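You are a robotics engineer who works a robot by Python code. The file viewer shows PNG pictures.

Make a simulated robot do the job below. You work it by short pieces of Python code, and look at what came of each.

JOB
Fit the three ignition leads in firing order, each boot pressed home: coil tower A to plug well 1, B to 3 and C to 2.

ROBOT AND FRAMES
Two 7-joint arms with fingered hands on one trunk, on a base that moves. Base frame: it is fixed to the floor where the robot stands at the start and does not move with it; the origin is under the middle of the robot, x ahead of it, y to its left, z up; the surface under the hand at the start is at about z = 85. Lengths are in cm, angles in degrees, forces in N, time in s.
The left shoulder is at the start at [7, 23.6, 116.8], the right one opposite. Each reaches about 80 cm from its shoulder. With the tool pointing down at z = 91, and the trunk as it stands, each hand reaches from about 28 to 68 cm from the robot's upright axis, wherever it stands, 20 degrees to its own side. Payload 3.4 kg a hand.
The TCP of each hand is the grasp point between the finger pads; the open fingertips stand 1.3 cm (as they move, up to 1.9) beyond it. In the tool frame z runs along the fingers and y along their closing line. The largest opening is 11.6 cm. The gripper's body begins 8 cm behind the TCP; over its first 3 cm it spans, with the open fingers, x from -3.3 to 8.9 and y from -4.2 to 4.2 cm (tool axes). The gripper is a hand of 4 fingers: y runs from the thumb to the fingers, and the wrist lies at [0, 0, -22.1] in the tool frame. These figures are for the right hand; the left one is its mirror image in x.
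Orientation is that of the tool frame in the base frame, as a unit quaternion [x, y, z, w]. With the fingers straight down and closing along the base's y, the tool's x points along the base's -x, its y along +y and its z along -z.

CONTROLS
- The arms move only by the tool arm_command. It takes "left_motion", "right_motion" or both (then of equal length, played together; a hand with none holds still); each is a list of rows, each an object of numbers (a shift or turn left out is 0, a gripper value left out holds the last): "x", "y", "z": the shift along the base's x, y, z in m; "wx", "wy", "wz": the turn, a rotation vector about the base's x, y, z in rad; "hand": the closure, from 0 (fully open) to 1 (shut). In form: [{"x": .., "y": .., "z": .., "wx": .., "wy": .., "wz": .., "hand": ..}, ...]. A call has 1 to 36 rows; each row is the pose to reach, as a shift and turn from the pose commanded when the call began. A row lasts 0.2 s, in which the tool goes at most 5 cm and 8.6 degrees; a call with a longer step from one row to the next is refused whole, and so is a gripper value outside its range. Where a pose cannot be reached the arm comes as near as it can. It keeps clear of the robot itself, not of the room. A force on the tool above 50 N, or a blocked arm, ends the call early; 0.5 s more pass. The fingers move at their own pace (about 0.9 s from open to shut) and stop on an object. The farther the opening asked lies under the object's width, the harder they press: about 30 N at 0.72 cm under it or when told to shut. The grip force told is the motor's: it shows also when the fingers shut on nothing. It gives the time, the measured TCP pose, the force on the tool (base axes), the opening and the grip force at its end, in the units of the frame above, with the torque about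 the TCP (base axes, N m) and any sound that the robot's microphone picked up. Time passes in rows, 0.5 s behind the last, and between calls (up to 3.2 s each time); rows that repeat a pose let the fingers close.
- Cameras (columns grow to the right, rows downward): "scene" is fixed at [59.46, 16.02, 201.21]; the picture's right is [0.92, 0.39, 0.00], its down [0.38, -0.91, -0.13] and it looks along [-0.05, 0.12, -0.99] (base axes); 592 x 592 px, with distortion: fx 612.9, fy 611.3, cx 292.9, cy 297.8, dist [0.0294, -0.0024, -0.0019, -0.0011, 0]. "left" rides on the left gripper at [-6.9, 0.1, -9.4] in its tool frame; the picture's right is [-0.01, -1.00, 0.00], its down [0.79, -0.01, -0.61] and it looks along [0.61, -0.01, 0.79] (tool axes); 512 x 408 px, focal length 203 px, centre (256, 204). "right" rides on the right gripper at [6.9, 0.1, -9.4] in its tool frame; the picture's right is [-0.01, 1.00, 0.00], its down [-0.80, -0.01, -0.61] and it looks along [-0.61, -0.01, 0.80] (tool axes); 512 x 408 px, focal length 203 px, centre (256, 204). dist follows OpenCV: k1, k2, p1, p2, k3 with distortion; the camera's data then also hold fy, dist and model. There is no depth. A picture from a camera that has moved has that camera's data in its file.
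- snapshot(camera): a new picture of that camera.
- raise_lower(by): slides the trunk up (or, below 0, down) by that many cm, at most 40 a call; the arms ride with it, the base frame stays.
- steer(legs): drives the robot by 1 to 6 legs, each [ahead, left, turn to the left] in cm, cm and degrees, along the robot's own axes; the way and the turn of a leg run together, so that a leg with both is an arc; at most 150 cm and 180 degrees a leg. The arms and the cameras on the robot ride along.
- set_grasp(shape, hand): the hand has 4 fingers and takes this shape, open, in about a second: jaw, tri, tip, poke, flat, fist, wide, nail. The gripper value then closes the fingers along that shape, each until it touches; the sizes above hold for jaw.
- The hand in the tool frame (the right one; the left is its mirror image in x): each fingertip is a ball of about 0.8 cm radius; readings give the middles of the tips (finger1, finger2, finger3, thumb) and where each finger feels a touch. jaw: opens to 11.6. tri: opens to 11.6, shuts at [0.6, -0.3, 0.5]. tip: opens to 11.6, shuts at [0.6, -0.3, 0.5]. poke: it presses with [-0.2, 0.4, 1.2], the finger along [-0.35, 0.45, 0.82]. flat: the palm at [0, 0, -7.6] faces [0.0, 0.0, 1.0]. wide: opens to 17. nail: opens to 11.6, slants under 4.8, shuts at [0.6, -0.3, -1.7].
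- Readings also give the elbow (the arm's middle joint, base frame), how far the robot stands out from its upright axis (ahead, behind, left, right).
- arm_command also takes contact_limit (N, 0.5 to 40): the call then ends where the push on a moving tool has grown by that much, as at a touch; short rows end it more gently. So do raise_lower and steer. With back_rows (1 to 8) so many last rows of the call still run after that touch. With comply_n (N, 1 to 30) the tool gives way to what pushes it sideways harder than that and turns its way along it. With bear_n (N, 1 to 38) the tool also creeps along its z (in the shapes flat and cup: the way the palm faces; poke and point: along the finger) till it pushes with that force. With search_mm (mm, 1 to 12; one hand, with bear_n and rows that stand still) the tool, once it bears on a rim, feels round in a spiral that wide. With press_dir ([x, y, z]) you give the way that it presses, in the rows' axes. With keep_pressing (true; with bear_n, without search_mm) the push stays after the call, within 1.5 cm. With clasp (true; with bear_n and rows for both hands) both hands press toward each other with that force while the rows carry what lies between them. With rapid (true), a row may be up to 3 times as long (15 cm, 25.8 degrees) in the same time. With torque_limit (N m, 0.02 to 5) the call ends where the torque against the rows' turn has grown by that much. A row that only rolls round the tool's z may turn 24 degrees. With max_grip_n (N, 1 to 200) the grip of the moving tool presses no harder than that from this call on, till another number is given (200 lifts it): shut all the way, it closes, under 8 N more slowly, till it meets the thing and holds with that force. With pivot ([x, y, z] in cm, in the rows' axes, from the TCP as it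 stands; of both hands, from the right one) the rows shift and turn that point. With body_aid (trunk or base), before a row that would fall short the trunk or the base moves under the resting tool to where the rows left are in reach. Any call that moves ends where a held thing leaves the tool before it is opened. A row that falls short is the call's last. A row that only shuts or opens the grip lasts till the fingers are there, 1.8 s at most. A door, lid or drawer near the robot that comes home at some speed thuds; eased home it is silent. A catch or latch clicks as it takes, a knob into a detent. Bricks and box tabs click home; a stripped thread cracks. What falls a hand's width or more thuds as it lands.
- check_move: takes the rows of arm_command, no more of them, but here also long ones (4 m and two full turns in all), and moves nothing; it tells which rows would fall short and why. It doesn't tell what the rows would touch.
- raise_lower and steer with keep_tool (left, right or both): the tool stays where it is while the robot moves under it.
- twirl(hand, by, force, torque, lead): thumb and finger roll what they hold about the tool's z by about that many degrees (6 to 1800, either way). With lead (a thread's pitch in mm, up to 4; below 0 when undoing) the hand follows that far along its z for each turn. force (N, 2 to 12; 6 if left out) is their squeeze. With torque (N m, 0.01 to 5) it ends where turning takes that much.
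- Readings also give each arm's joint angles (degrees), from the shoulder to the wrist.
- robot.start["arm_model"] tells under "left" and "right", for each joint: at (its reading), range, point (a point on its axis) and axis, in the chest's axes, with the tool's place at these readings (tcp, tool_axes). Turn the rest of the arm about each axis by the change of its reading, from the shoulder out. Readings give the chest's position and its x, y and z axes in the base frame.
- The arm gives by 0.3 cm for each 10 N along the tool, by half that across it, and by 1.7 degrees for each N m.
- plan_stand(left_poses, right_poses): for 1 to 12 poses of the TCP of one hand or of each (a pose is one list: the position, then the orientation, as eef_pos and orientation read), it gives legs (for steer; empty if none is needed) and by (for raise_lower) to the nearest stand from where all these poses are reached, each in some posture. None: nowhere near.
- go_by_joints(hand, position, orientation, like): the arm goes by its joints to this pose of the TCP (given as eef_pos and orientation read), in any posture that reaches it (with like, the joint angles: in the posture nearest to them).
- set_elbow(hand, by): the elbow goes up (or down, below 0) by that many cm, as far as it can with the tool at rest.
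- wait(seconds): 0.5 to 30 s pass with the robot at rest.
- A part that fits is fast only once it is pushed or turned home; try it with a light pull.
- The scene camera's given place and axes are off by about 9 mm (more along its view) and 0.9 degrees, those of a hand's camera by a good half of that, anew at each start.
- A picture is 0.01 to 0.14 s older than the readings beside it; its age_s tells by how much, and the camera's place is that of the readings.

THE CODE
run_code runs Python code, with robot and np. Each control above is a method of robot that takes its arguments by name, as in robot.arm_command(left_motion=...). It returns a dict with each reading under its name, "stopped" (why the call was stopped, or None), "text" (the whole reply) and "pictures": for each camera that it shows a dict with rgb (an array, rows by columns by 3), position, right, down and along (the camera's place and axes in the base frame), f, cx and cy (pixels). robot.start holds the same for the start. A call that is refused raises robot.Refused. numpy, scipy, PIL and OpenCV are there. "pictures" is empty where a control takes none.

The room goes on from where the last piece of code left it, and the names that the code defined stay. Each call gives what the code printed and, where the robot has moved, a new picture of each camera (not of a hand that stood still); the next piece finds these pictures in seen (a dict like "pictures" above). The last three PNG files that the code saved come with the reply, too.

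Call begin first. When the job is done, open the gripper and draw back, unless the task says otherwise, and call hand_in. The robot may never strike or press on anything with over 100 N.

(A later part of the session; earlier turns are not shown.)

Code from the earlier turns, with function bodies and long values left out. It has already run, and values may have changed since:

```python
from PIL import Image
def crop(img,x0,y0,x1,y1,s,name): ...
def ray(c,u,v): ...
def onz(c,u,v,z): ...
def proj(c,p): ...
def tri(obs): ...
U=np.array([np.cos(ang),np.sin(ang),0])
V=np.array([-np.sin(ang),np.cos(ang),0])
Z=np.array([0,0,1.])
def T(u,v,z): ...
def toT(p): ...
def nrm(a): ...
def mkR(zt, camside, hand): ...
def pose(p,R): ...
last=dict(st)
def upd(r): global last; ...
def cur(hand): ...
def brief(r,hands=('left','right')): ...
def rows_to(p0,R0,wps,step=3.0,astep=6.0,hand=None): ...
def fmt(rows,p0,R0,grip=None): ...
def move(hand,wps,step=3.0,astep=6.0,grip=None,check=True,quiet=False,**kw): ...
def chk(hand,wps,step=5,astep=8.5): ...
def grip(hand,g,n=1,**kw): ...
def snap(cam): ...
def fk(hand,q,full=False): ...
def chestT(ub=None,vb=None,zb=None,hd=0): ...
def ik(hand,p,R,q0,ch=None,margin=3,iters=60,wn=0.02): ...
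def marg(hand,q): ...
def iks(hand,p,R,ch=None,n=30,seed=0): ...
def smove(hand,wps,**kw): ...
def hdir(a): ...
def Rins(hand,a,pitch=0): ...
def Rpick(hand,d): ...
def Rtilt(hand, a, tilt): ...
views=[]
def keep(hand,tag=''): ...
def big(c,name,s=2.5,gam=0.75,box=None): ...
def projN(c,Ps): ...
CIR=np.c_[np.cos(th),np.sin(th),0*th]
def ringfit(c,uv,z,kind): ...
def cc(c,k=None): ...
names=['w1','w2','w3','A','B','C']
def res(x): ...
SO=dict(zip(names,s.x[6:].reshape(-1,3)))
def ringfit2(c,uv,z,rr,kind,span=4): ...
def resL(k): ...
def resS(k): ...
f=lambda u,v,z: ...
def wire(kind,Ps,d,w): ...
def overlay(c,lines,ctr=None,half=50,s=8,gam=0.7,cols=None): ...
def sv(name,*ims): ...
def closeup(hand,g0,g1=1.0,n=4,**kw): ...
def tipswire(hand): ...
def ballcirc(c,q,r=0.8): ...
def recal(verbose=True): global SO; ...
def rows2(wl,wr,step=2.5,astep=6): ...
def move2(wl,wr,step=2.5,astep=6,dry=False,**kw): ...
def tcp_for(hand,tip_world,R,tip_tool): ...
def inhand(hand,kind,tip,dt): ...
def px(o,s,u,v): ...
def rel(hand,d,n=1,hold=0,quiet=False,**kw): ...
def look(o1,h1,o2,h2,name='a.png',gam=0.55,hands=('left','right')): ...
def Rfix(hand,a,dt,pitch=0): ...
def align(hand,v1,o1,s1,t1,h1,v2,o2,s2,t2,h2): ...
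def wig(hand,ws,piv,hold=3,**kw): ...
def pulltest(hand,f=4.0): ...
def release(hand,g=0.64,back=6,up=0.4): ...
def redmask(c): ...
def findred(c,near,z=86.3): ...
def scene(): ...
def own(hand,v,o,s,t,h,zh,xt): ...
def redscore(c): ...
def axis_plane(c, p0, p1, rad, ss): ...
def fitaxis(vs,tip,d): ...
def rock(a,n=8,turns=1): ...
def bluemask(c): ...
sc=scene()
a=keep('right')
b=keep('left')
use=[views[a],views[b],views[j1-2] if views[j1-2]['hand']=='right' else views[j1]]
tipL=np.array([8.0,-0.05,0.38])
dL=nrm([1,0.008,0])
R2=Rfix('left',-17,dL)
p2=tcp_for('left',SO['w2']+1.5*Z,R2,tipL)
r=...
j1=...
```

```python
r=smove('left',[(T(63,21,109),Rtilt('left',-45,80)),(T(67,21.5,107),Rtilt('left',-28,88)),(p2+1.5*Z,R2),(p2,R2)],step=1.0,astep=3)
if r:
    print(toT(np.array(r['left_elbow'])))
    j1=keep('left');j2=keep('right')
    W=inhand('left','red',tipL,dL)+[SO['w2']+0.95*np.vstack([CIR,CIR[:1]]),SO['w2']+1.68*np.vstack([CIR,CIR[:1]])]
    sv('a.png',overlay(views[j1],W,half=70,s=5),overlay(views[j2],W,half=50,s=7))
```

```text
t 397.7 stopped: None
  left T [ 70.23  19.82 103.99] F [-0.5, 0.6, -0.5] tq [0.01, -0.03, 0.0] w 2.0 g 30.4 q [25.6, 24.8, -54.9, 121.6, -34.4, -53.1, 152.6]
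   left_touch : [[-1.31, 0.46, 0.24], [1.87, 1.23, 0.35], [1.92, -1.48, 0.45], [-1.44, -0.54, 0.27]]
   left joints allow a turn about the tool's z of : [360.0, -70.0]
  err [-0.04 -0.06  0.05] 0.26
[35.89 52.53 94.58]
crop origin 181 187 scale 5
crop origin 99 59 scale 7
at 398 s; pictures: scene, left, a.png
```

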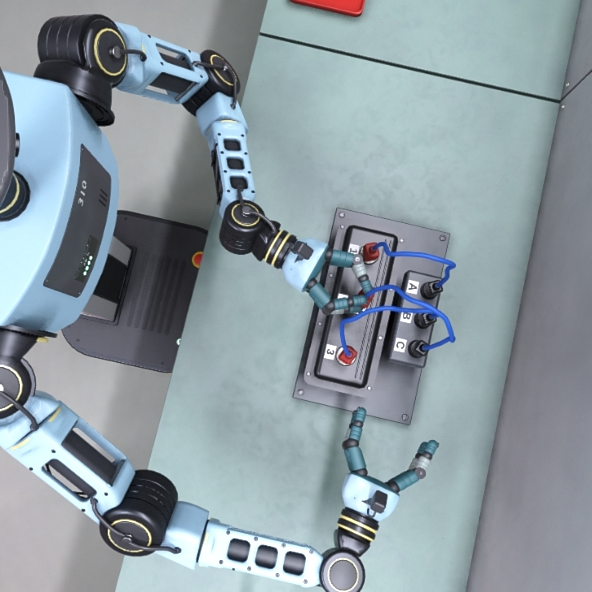

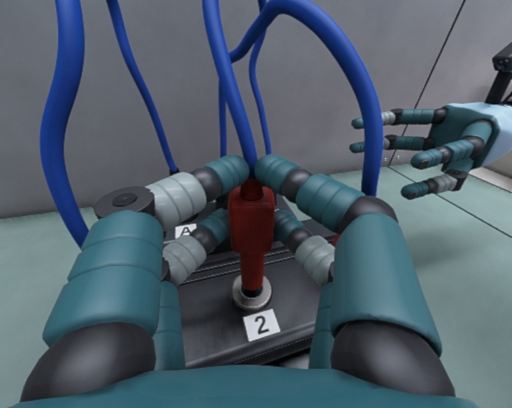

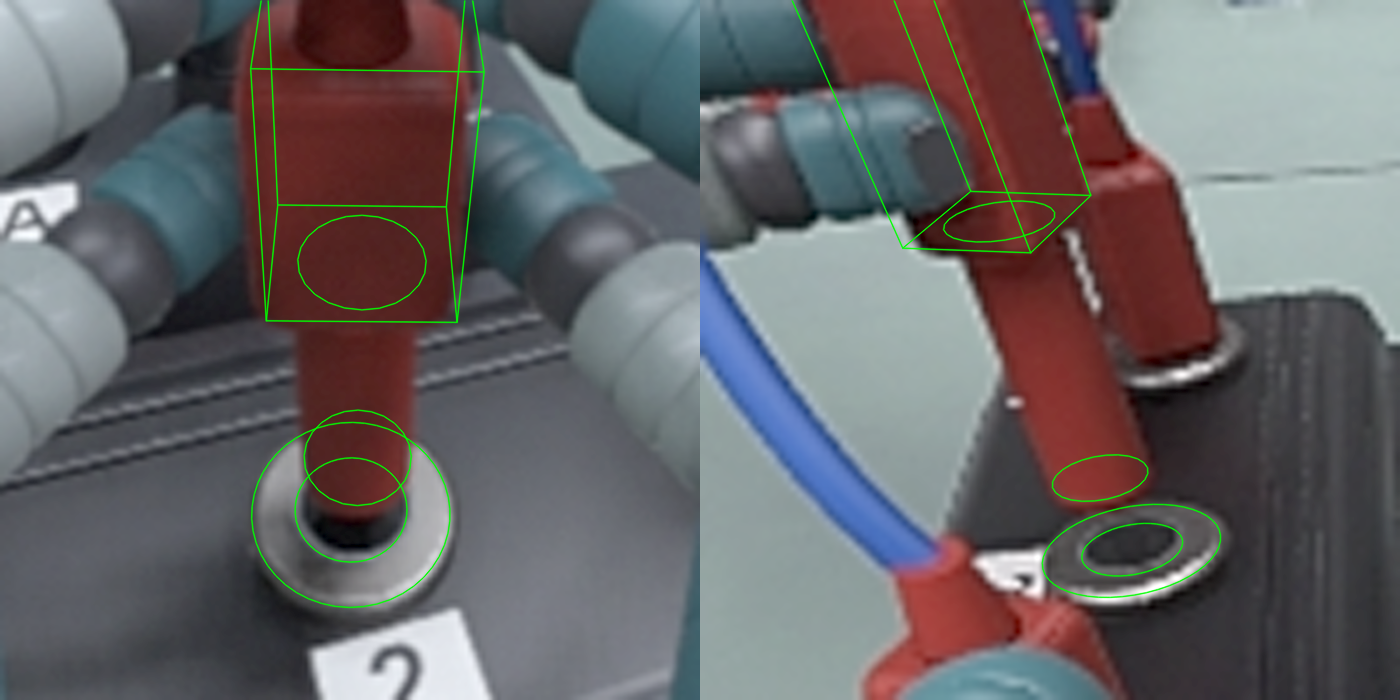

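```python
tp,ho=align('left',j1,(181,187),5,(356,469),(354,503),j2,(99,59),7,(1103,488),(1133,549))
ax=fitaxis([(j1,[(0.3,2.3,0.86),(5.6,8.0,1.3)]),(j2,[(0.5,3.3,0.86)])],tp,-Z)
print('axis lean deg',np.degrees(toT(ax)[:2]))
ax2=fitaxis([(j1,[(0.3,2.3,0.86),(5.6,8.0,1.3)]),(j2,[(0.5,3.3,0.86),(7.0,8.0,1.45)])],tp,-Z)
print('axis lean deg',np.degrees(toT(ax2)[:2]))
big(views[j2],'a.png',6,0.7,(80,10,220,170))
```

```text
tip [70.51 19.62 95.74] hole [70.65 19.58 94.47] [0.02, 0.02] [0.0, 0.0] d [ 0.14 -0.04 -1.27] tip in tool [ 8.25 -0.02  0.32]
  seg 0.3 2.3 12 0.86
  seg 5.6 8.0 12 1.38
  resid px 0.20563375495881248
  seg 0.5 3.3 7 0.96
  resid px 0.11921003534612701
axis lean deg [ 0.22 -1.54]
  seg 0.3 2.3 12 0.86
  seg 5.6 8.0 12 1.38
  resid px 0.20563375495881248
  seg 0.5 3.3 7 0.96
  seg 7.0 8.0 10 1.51
  resid px 0.23265474992378524
axis lean deg [-0.06 -1.46]
at 398 s; pictures: a.png
```

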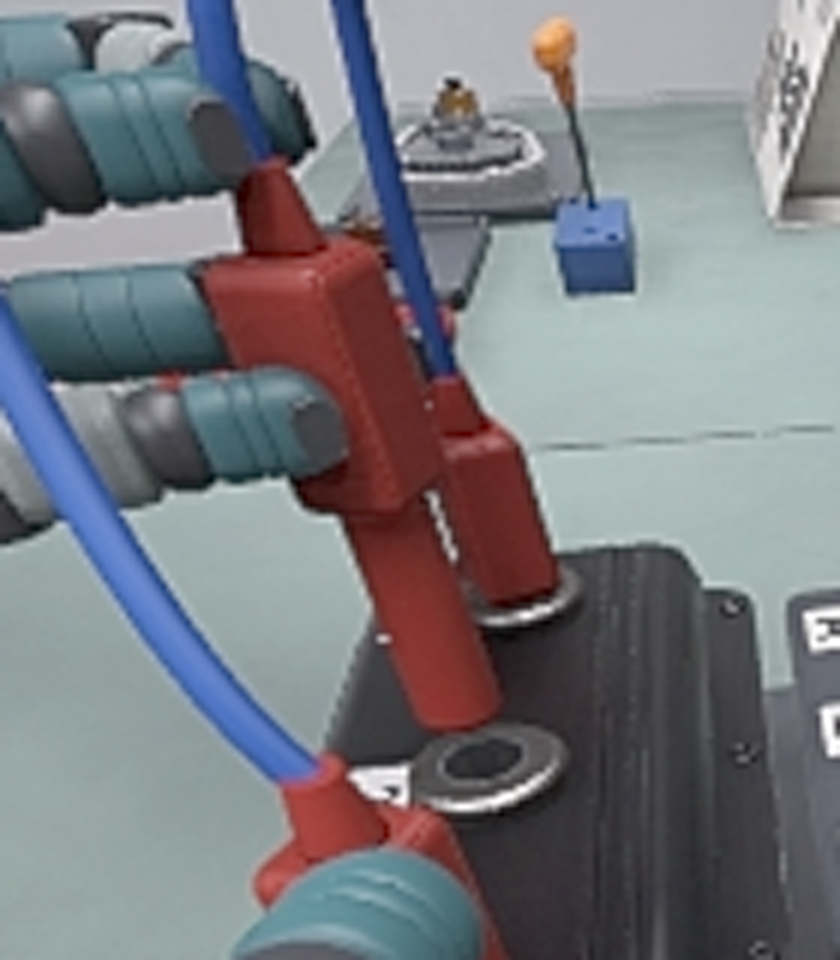

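```python
p,R=cur('left')
r=wig('left',[1.5*U+0.35*V],tp-p,hold=1)
r=rel('left',(ho-tp)*np.array([0.6,0.6,1])+0.5*Z,n=3,hold=1)
j1,j2=look((251,280),30,(160,133),20,hands=('left','right'),gam=0.6)
ax=fitaxis([(j1,[(0.3,2.3,0.86),(5.6,8.0,1.3)]),(j2,[(0.5,3.3,0.86),(7.0,8.0,1.45)])],ho+0.5*Z,-Z)
print('axis lean deg',np.degrees(toT(ax)[:2]))
```

```text
t 398.3 stopped None [ 70.33  19.83 103.96] F [ 0.35  0.25 -0.6 ] tq [0.   0.02 0.04] heard None
t 399.3 stopped None [ 70.42  19.77 103.4 ] F [-0.46  0.28 -1.4 ] tq [0.01, -0.03, -0.01] w 2.0 29.4
    left_touch : [[-1.33, 0.4, 0.15], [1.89, 1.19, 0.31], [1.84, -1.46, 0.38], [-1.41, -0.51, 0.27]]
crop origin 221 250 scale 11.666666666666666
crop origin 140 113 scale 17.5
  seg 0.3 2.3 12 0.88
  seg 5.6 8.0 12 1.39
  resid px 0.20363796116090693
  seg 0.5 3.3 9 0.98
  seg 7.0 8.0 4 1.55
  resid px 0.0809486634405104
axis lean deg [-0.53 -0.03]
at 399 s; pictures: scene, left, a.png
```

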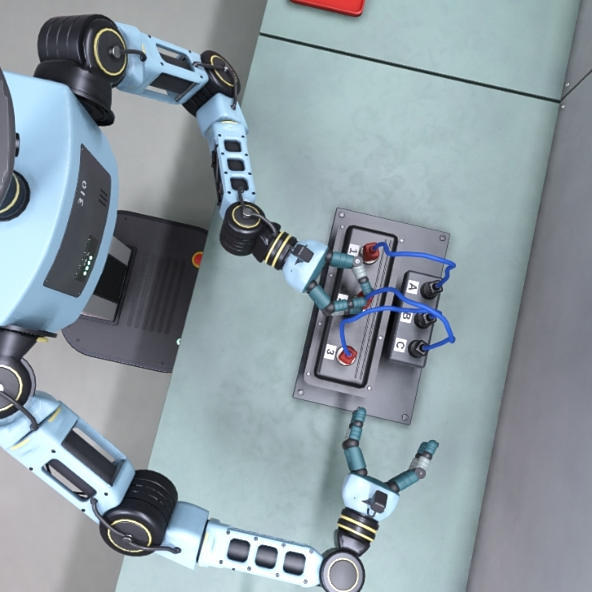

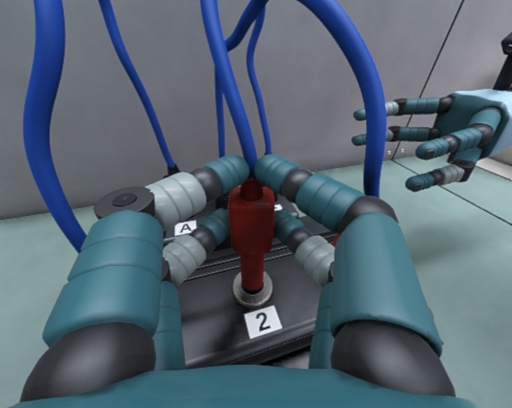

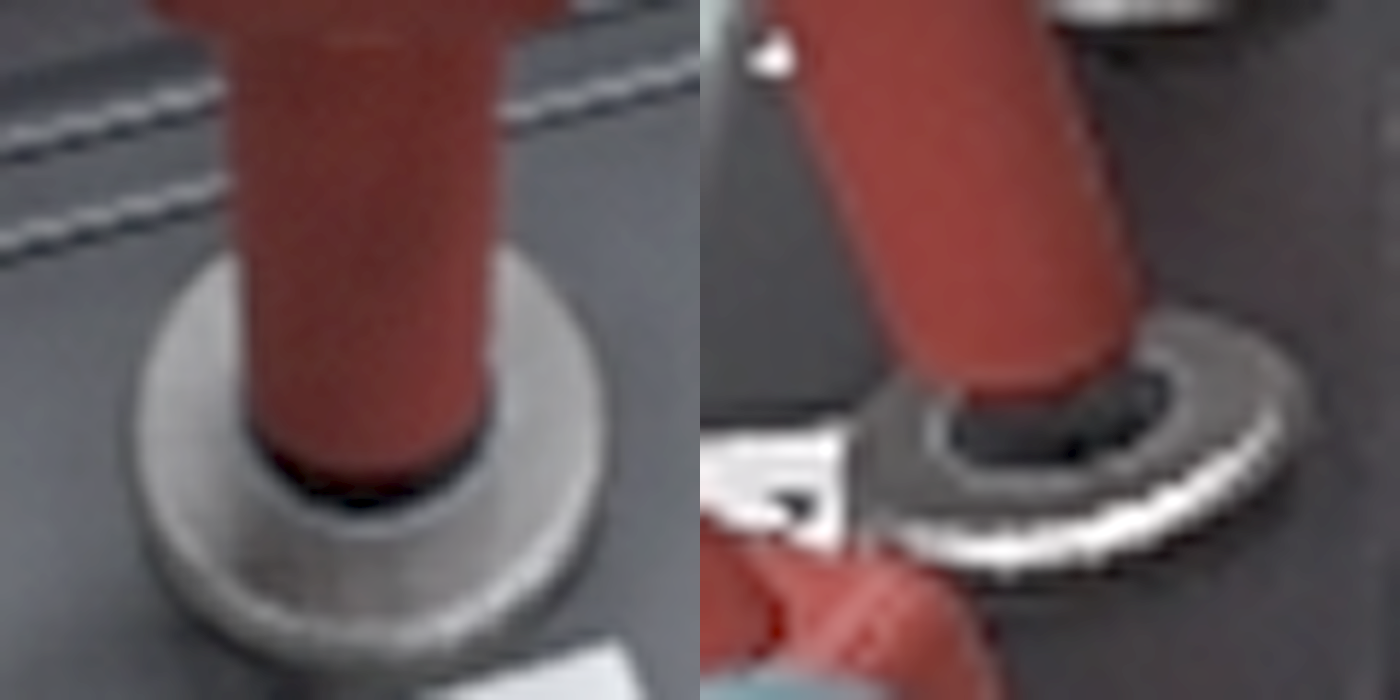

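```python
r=rel('left',T(0.06,-0.04,0),hold=1)
r=rel('left',-1.8*Z,n=9,contact_limit=6)
if not r['stopped']: r=rel('left',-3.6*Z,n=14,contact_limit=10)
print('elbow',toT(np.array(last['left_elbow'])),last['left_joint angles'])
j1,j2=look((251,240),40,(155,118),30,hands=('left','right'),gam=0.6)
```

```text
t 399.9 stopped None [ 70.47  19.69 103.4 ] F [-0.82 -0.06 -0.4 ] tq [0.03, -0.02, 0.02] w 2.0 29.8
    left_touch : [[-1.36, 0.37, 0.38], [1.92, 1.22, 0.29], [1.89, -1.42, 0.36], [-1.41, -0.51, 0.35]]
t 402.3 stopped None [ 70.43  19.59 101.47] F [0.53 0.11 0.  ] tq [0.02, 0.01, -0.01] w 2.0 30.2
    left_touch : [[-1.34, 0.47, 0.34], [1.91, 1.21, 0.27], [1.94, -1.48, 0.46], [-1.44, -0.56, 0.28]]
t 404.0 stopped stopped in row 6 (left hand): the force on the tool changed by as much as was asked; the commanded pose now lies on the row's line, as far along as the tool got [ 70.37  19.77 100.67] F [-2.2   0.17 -7.  ] tq [-0.02, 0.07, 0.01] w 2.0 29.8
    left_touch : [[-1.39, 0.42, 0.14], [1.91, 1.24, 0.3], [1.94, -1.34, 0.4], [-1.45, -0.44, 0.29]]
    stopped in row 6 (left hand) : the force on the tool changed by as much as was asked; the commanded pose now lies on the row's line, as far along as the tool got
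elbow [33.77 51.54 93.29] [20.0, 22.7, -53.0, 118.0, -39.1, -48.2, 152.0]
crop origin 211 200 scale 8.75
crop origin 125 88 scale 11.666666666666666
at 404 s; pictures: scene, left, a.png
```

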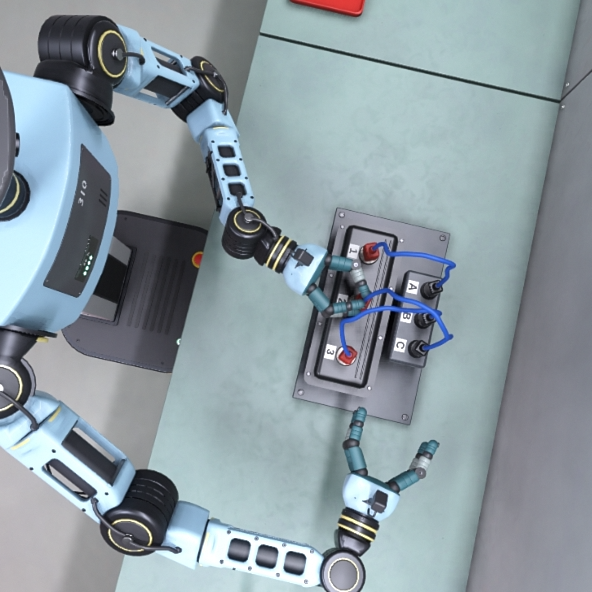

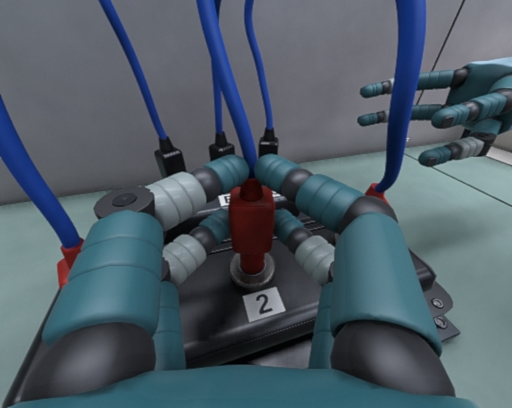

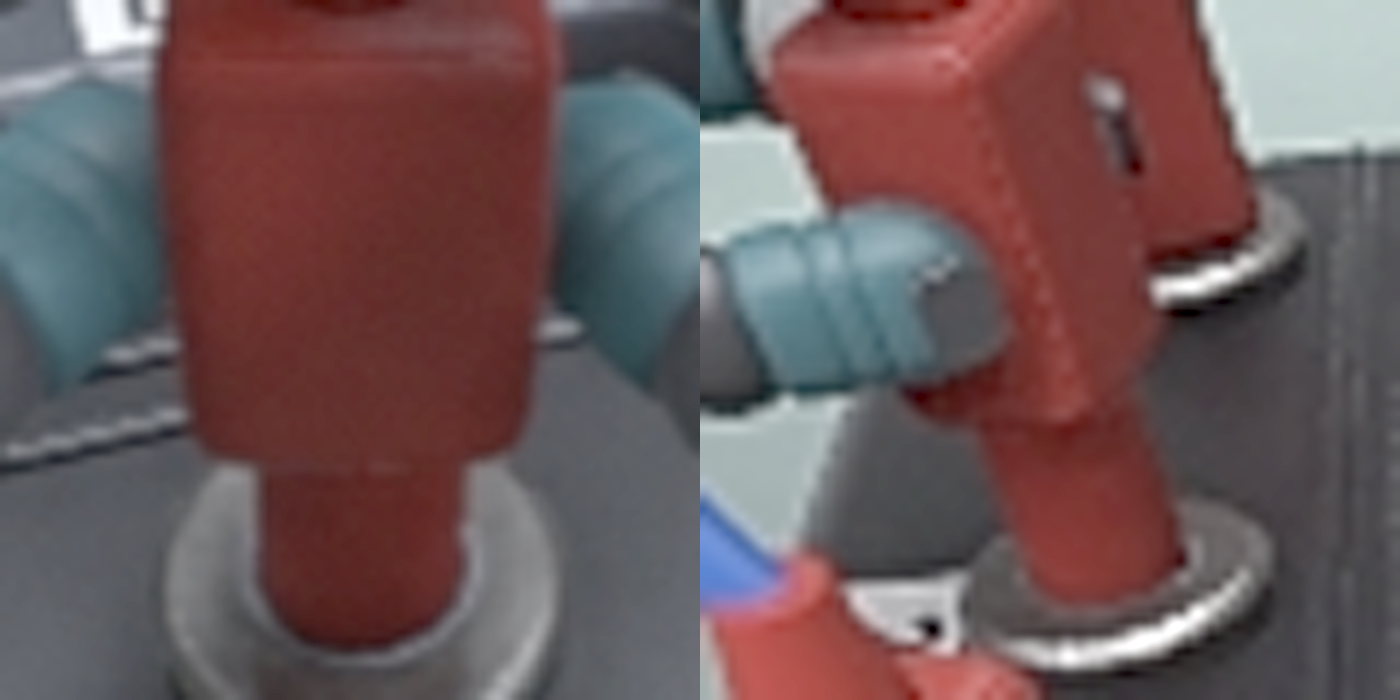

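```python
piv=0.3*hdir(-17)-6.7*Z
r=wig('left',rock(0.7),piv,hold=5,bear_n=20,press_dir=[0,0,-1])
if not r['stopped'] and not r.get('heard'):
    r=wig('left',rock(0.5),piv+0.5*Z,hold=7,bear_n=30,press_dir=[0,0,-1])
print('elbow',toT(np.array(last['left_elbow'])),last['left_joint angles'])
j1,j2=look((251,240),40,(155,118),30,hands=('left','right'),gam=0.6)
```

```text
t 407.1 stopped None [ 70.26  19.66 100.02] F [-1.44  1.06 19.2 ] tq [-0.01 -0.04  0.06] heard None
t 410.6 stopped None [70.2  19.82 98.23] F [-2.    2.57 30.1 ] tq [-0.05 -0.12  0.  ] heard snap
elbow [32.01 51.   92.75] [16.1, 21.5, -51.9, 113.4, -47.0, -42.4, 157.4]
crop origin 211 200 scale 8.75
crop origin 125 88 scale 11.666666666666666
at 411 s; pictures: scene, right, left, a.png
```

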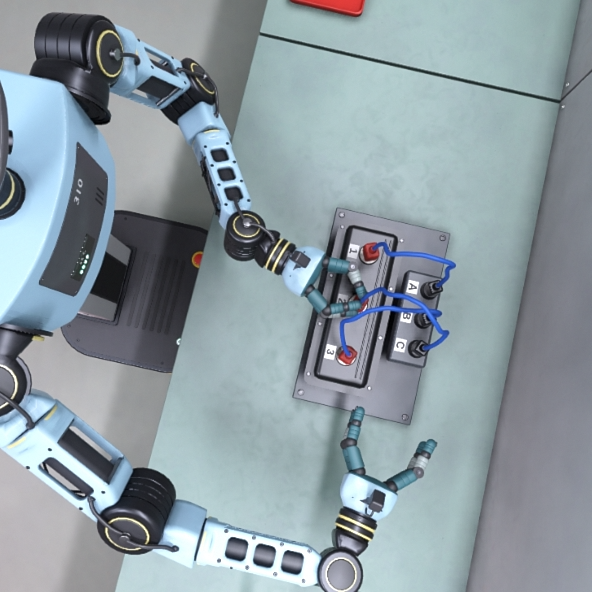

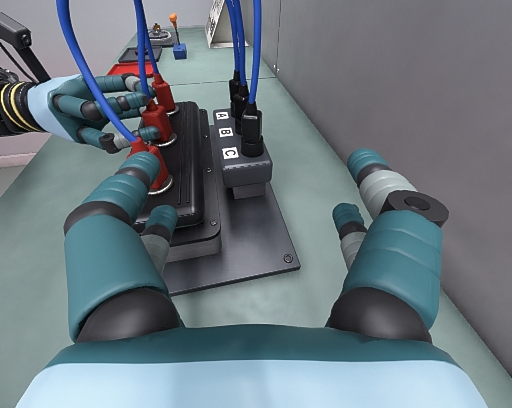

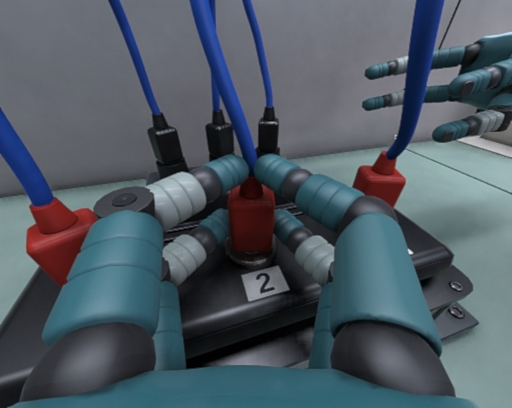

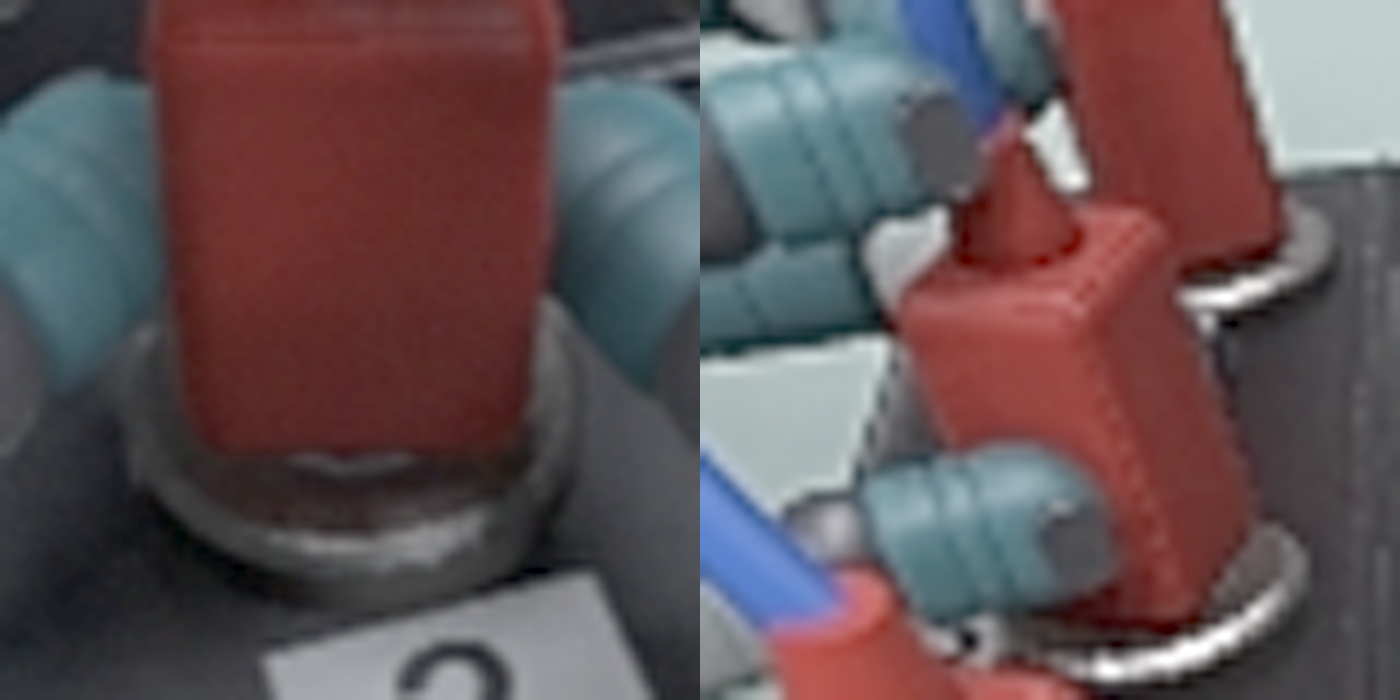

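```python
r=wig('left',rock(0.4),piv+1.0*Z,hold=4,bear_n=30,press_dir=[0,0,-1])
j1,j2=look((251,240),40,(155,118),30,hands=('left','right'),gam=0.6)
pulltest('left')
r=release('left',g=0.67,back=8,up=1.0)
```

```text
t 413.4 stopped None [70.18 19.83 98.22] F [-0.93  2.29 30.3 ] tq [-0.11 -0.13 -0.01] heard None
crop origin 211 200 scale 8.75
crop origin 125 88 scale 11.666666666666666
  z 98.26 F [-3.7, 1.2, 19.5] None
  z 98.35 F [-4.0, 0.5, 8.2] None
  z 98.36 F [-2.9, 0.6, 4.4] None
  z 98.38 F [-3.1, -0.1, -0.6] None
  z 98.4 F [-5.2, 1.3, -4.0] None
  z 98.29 F [-3.9, 0.2, -5.1] None
  back z 98.26 F [-2.7, 1.3, 0.3]
opened 3.66 [-0.2, -0.5, -0.1] None
t 423.6 stopped: None
  left T [62.76 22.06 99.1 ] F [0.3, -0.6, -1.1] tq [0.0, 0.02, 0.0] w 3.66 g 0.1 q [1.8, 27.4, -50.6, 130.7, -50.6, -46.2, 151.8]
   left joints allow a turn about the tool's z of : [360.0, -80.0]
  err [-0.05  0.08 -0.07] 0.0
at 424 s; pictures: scene, left, a.png
```

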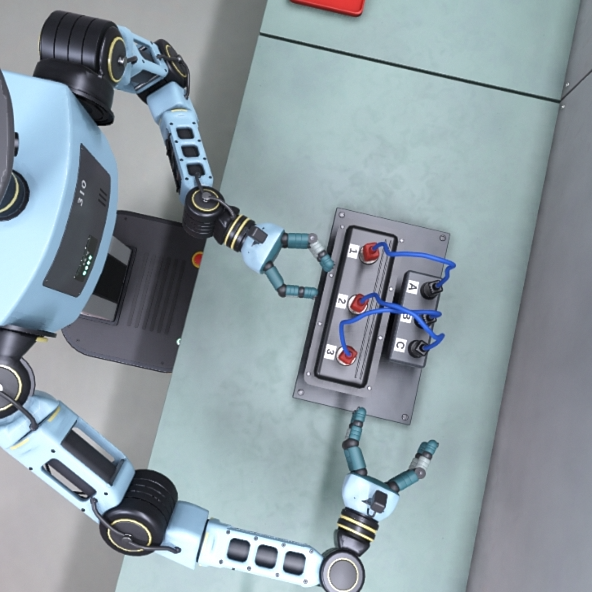

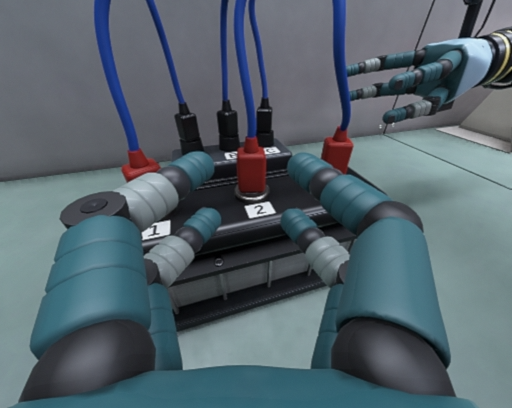

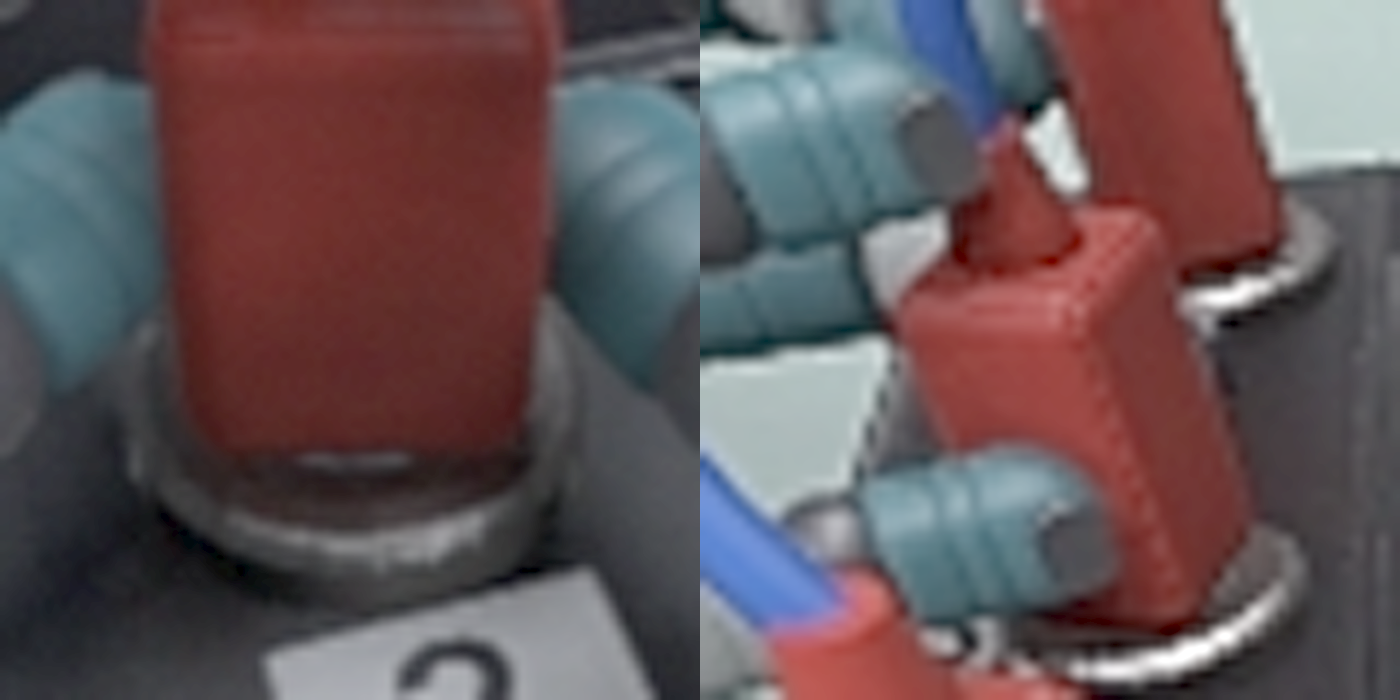

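```python
r=smove('left',[(T(62,19,101),Rtilt('left',-15,92))],step=1.0,astep=3)
r=grip('left',0.0,2)
r=upd(robot.wait(seconds=3))
a=keep('left');b=keep('right');sc=scene()
L=[]
yaw=dict(w1=25,w3=-25,w2=-17,A=-60,B=30,C=68)
for n in names:
    L+=wire('red' if n[0]=='w' else 'blk',SO[n],-Z,hdir(yaw[n]+90))[1:2]+wire('red' if n[0]=='w' else 'blk',SO[n],-Z,hdir(yaw[n]+90))[-1:]
big(views[a],'a.png',5,0.6,(110,90,390,250))
Image.fromarray(overlay(views[a],L,ctr=(250,170),half=140,s=5,gam=0.6)[300:1100]).save('b.png')
big(sc,'c.png',5,0.9,(280,200,480,430))
```

```text
t 424.8 stopped: None
  left T [ 61.92  18.87 100.99] F [-0.8, -1.1, -0.1] tq [-0.02, 0.03, -0.01] w 3.66 g 0.1 q [2.7, 19.5, -55.0, 128.5, -57.7, -49.9, 151.2]
   left joints allow a turn about the tool's z of : [360.0, -50.0]
  err [-0.05 -0.14 -0.01] 0.06
crop origin 110 30 scale 5
at 429 s; pictures: scene, left, a.png, b.png, c.png
```

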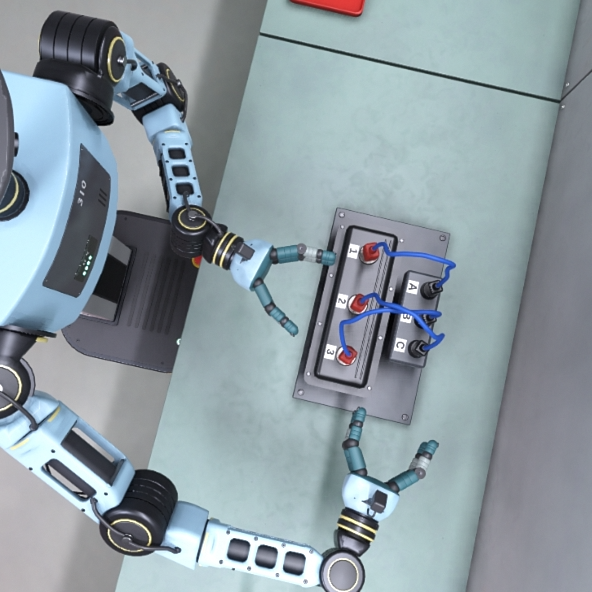

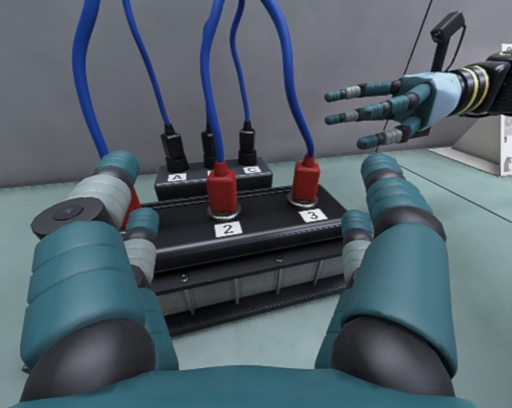

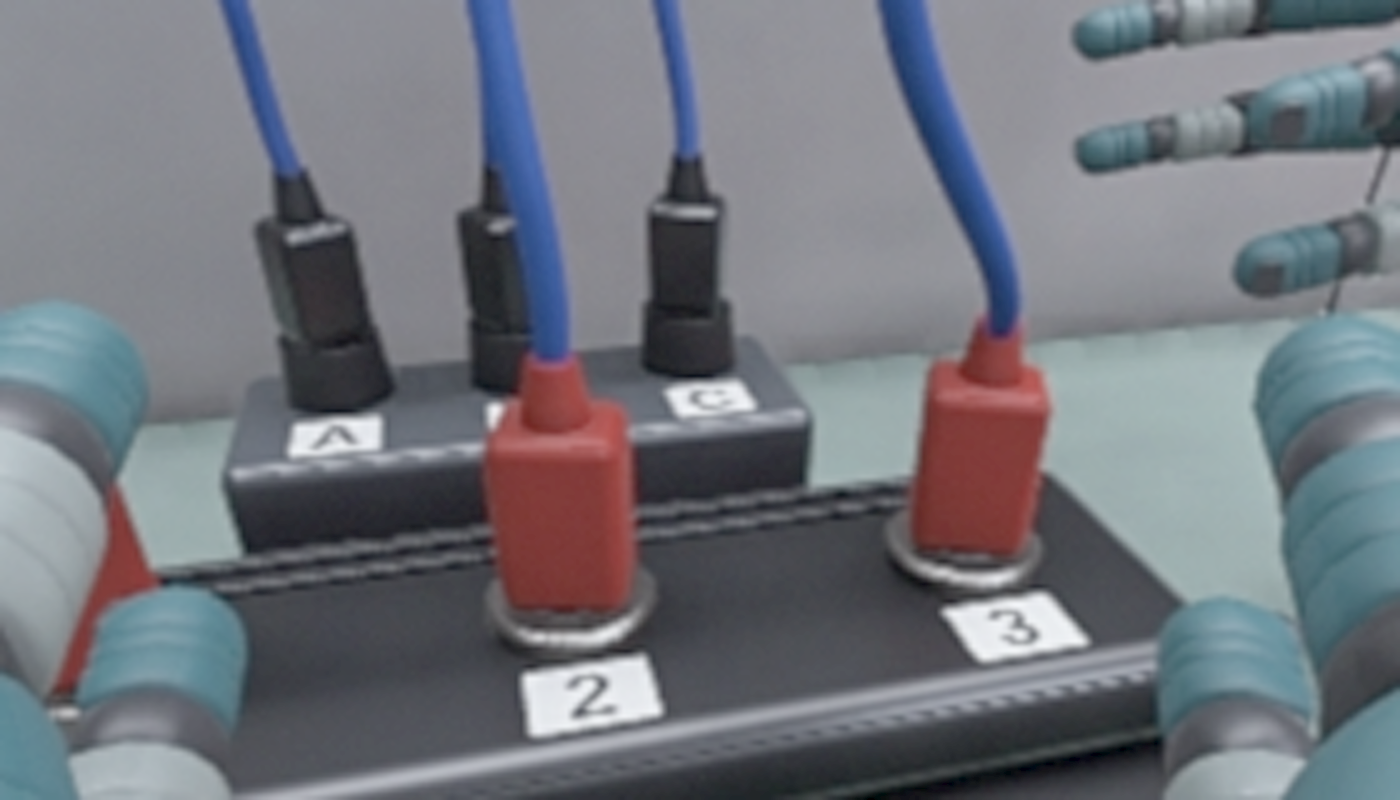

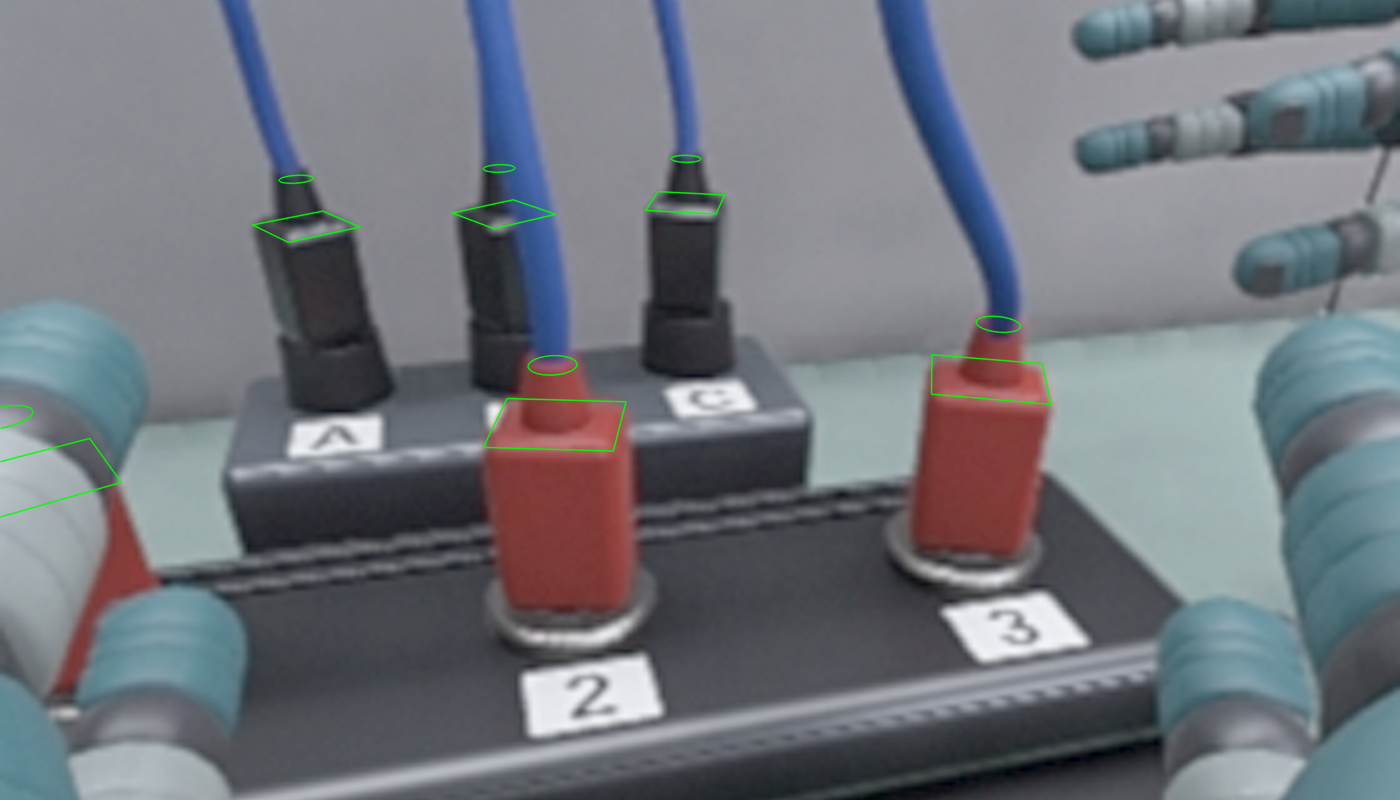

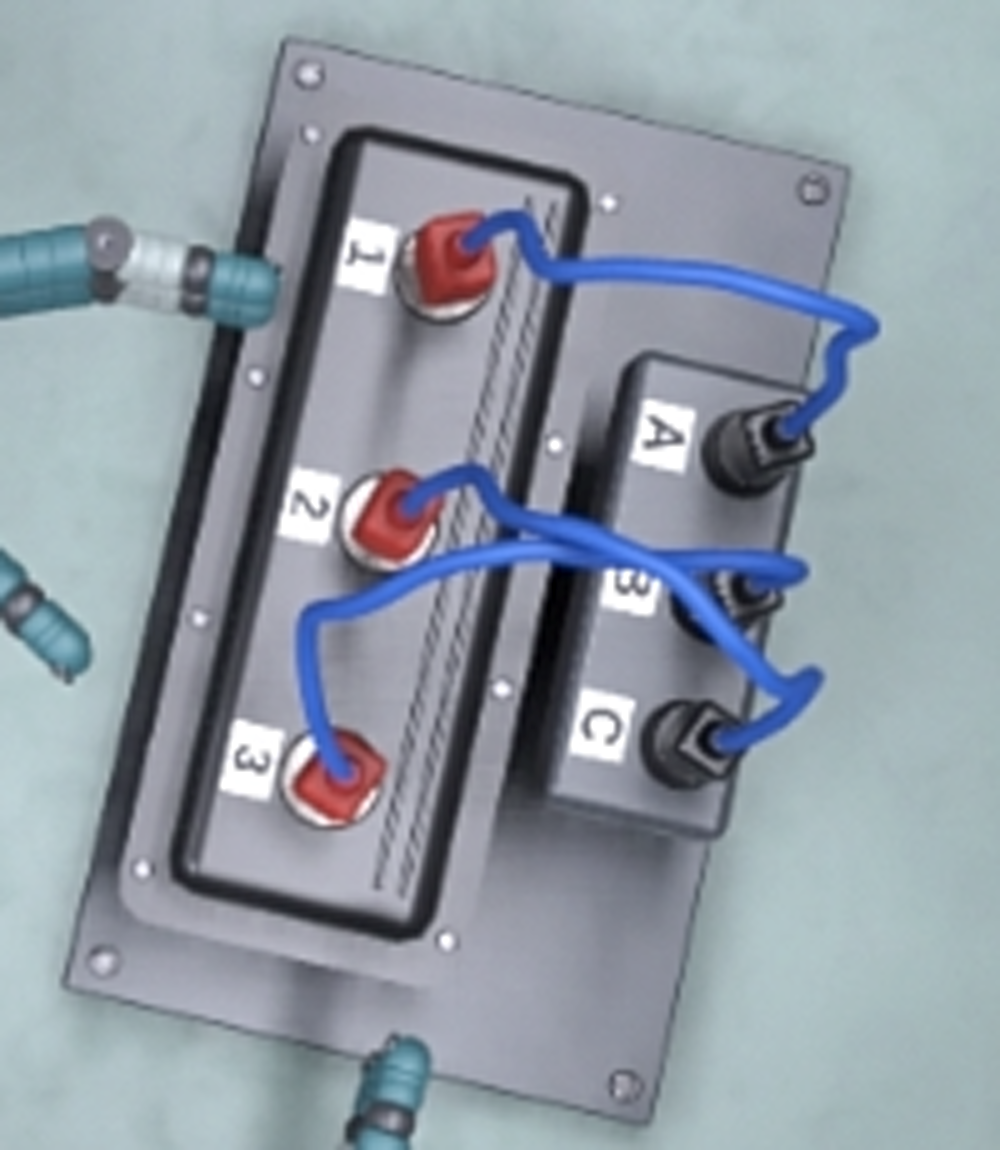

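```python
r=smove('left',[(T(58,27,102),Rtilt('left',-45,88)),(T(57,42,104),Rtilt('left',-62,84))],step=2,astep=4)
r=smove('right',[(T(70,-14,106),None)],step=2)
r=grip('right',0.0,2)
r=upd(robot.wait(seconds=4));brief(r)
a=keep('left')
Image.fromarray(overlay(views[a],L,half=90,s=6,gam=0.6)).save('b.png')
```

```text
t 433.0 stopped: None
  left T [ 57.1   42.17 104.11] F [-0.2, 0.8, -0.8] tq [0.03, -0.03, 0.02] w 11.58 g 0.1 q [-64.8, 70.5, 48.0, 126.0, -15.5, 40.4, 172.4]
   left joints allow a turn about the tool's z of : [360.0, 0.0]
  err [0.07 0.19 0.11] 0.59
t 435.3 stopped: None
  right T [ 70.03 -14.15 105.82] F [-0.5, 0.0, 0.6] tq [0.01, -0.03, -0.02] w 10.49 g 0.0 q [49.1, 61.1, -36.3, 60.4, 143.5, -89.2, 4.3]
   right joints allow a turn about the tool's z of : [170.0, -180.0]
  err [ 0.05 -0.14 -0.18] 0.0
t 440.8 stopped: None
  left T [ 57.12  42.15 104.06] F [-0.8, -0.1, -0.6] tq [0.03, 0.02, 0.07] w 11.58 g 0.0 q [-64.5, 70.8, 47.0, 125.6, -15.1, 40.3, 171.4]
  right T [ 70.09 -14.21 105.94] F [-0.6, -0.5, 0.4] tq [0.0, -0.01, -0.03] w 11.6 g 0.1 q [49.2, 60.9, -36.4, 60.1, 143.4, -89.5, 4.2]
   left_mean force : [0.02, 0.13, -0.04]
   right_mean force : [-0.04, -0.11, -0.15]
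crop origin 125 17 scale 6
at 441 s; pictures: scene, right, left, b.png
```

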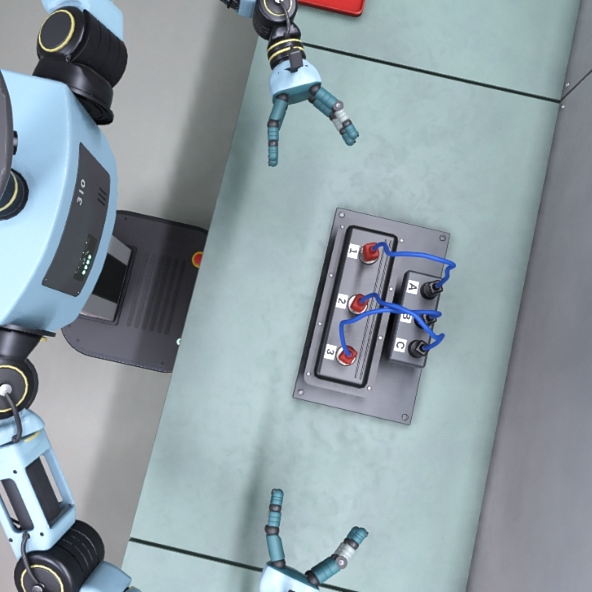

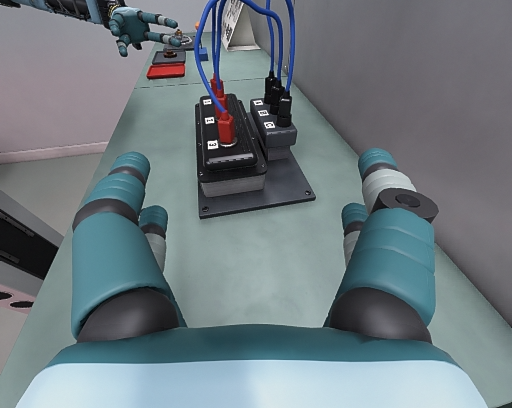

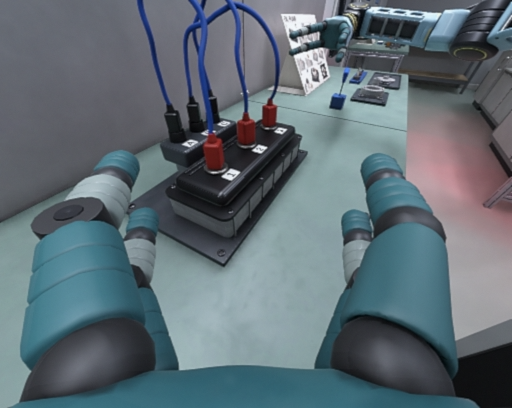

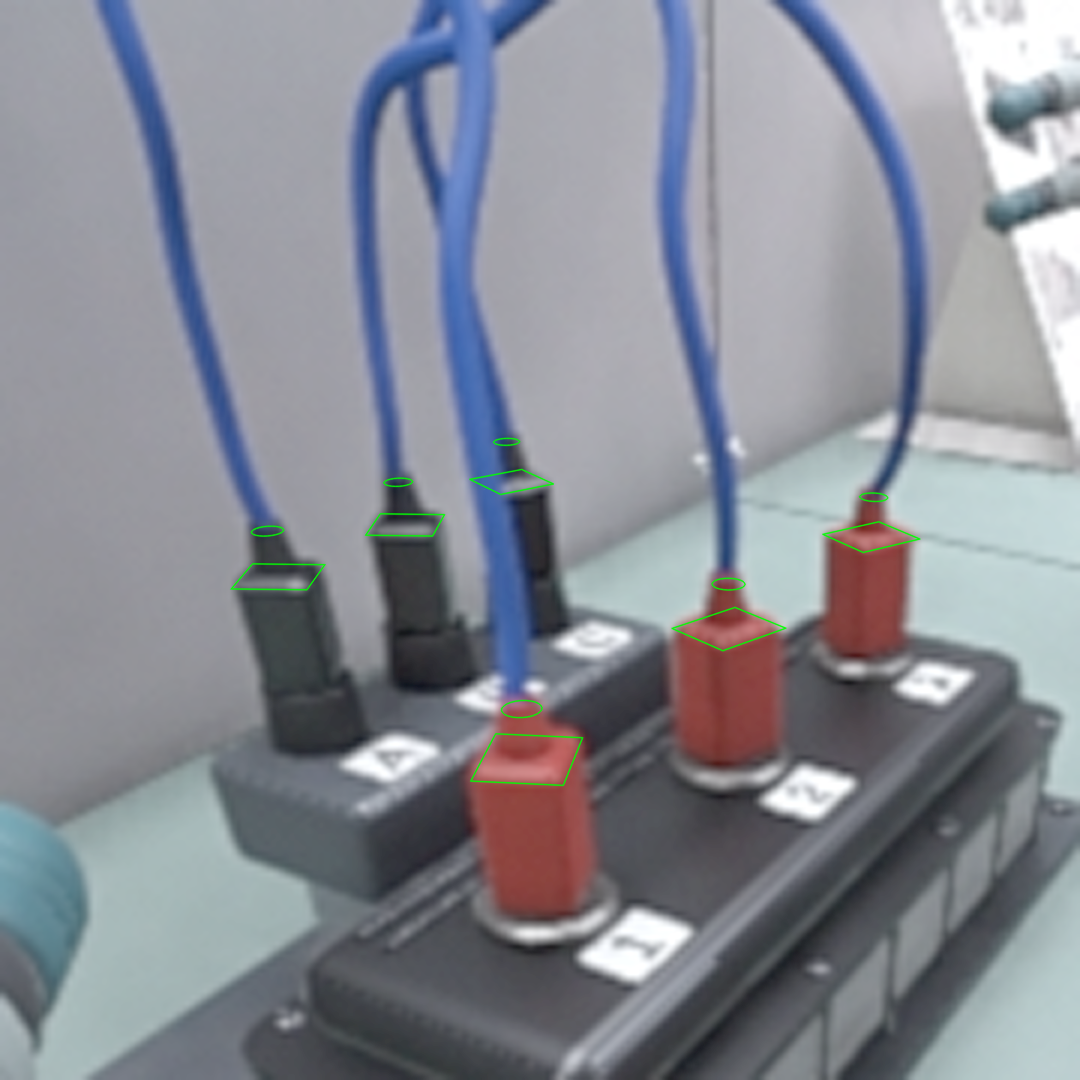

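Request:
hand_in()

```text
Handed in.
```

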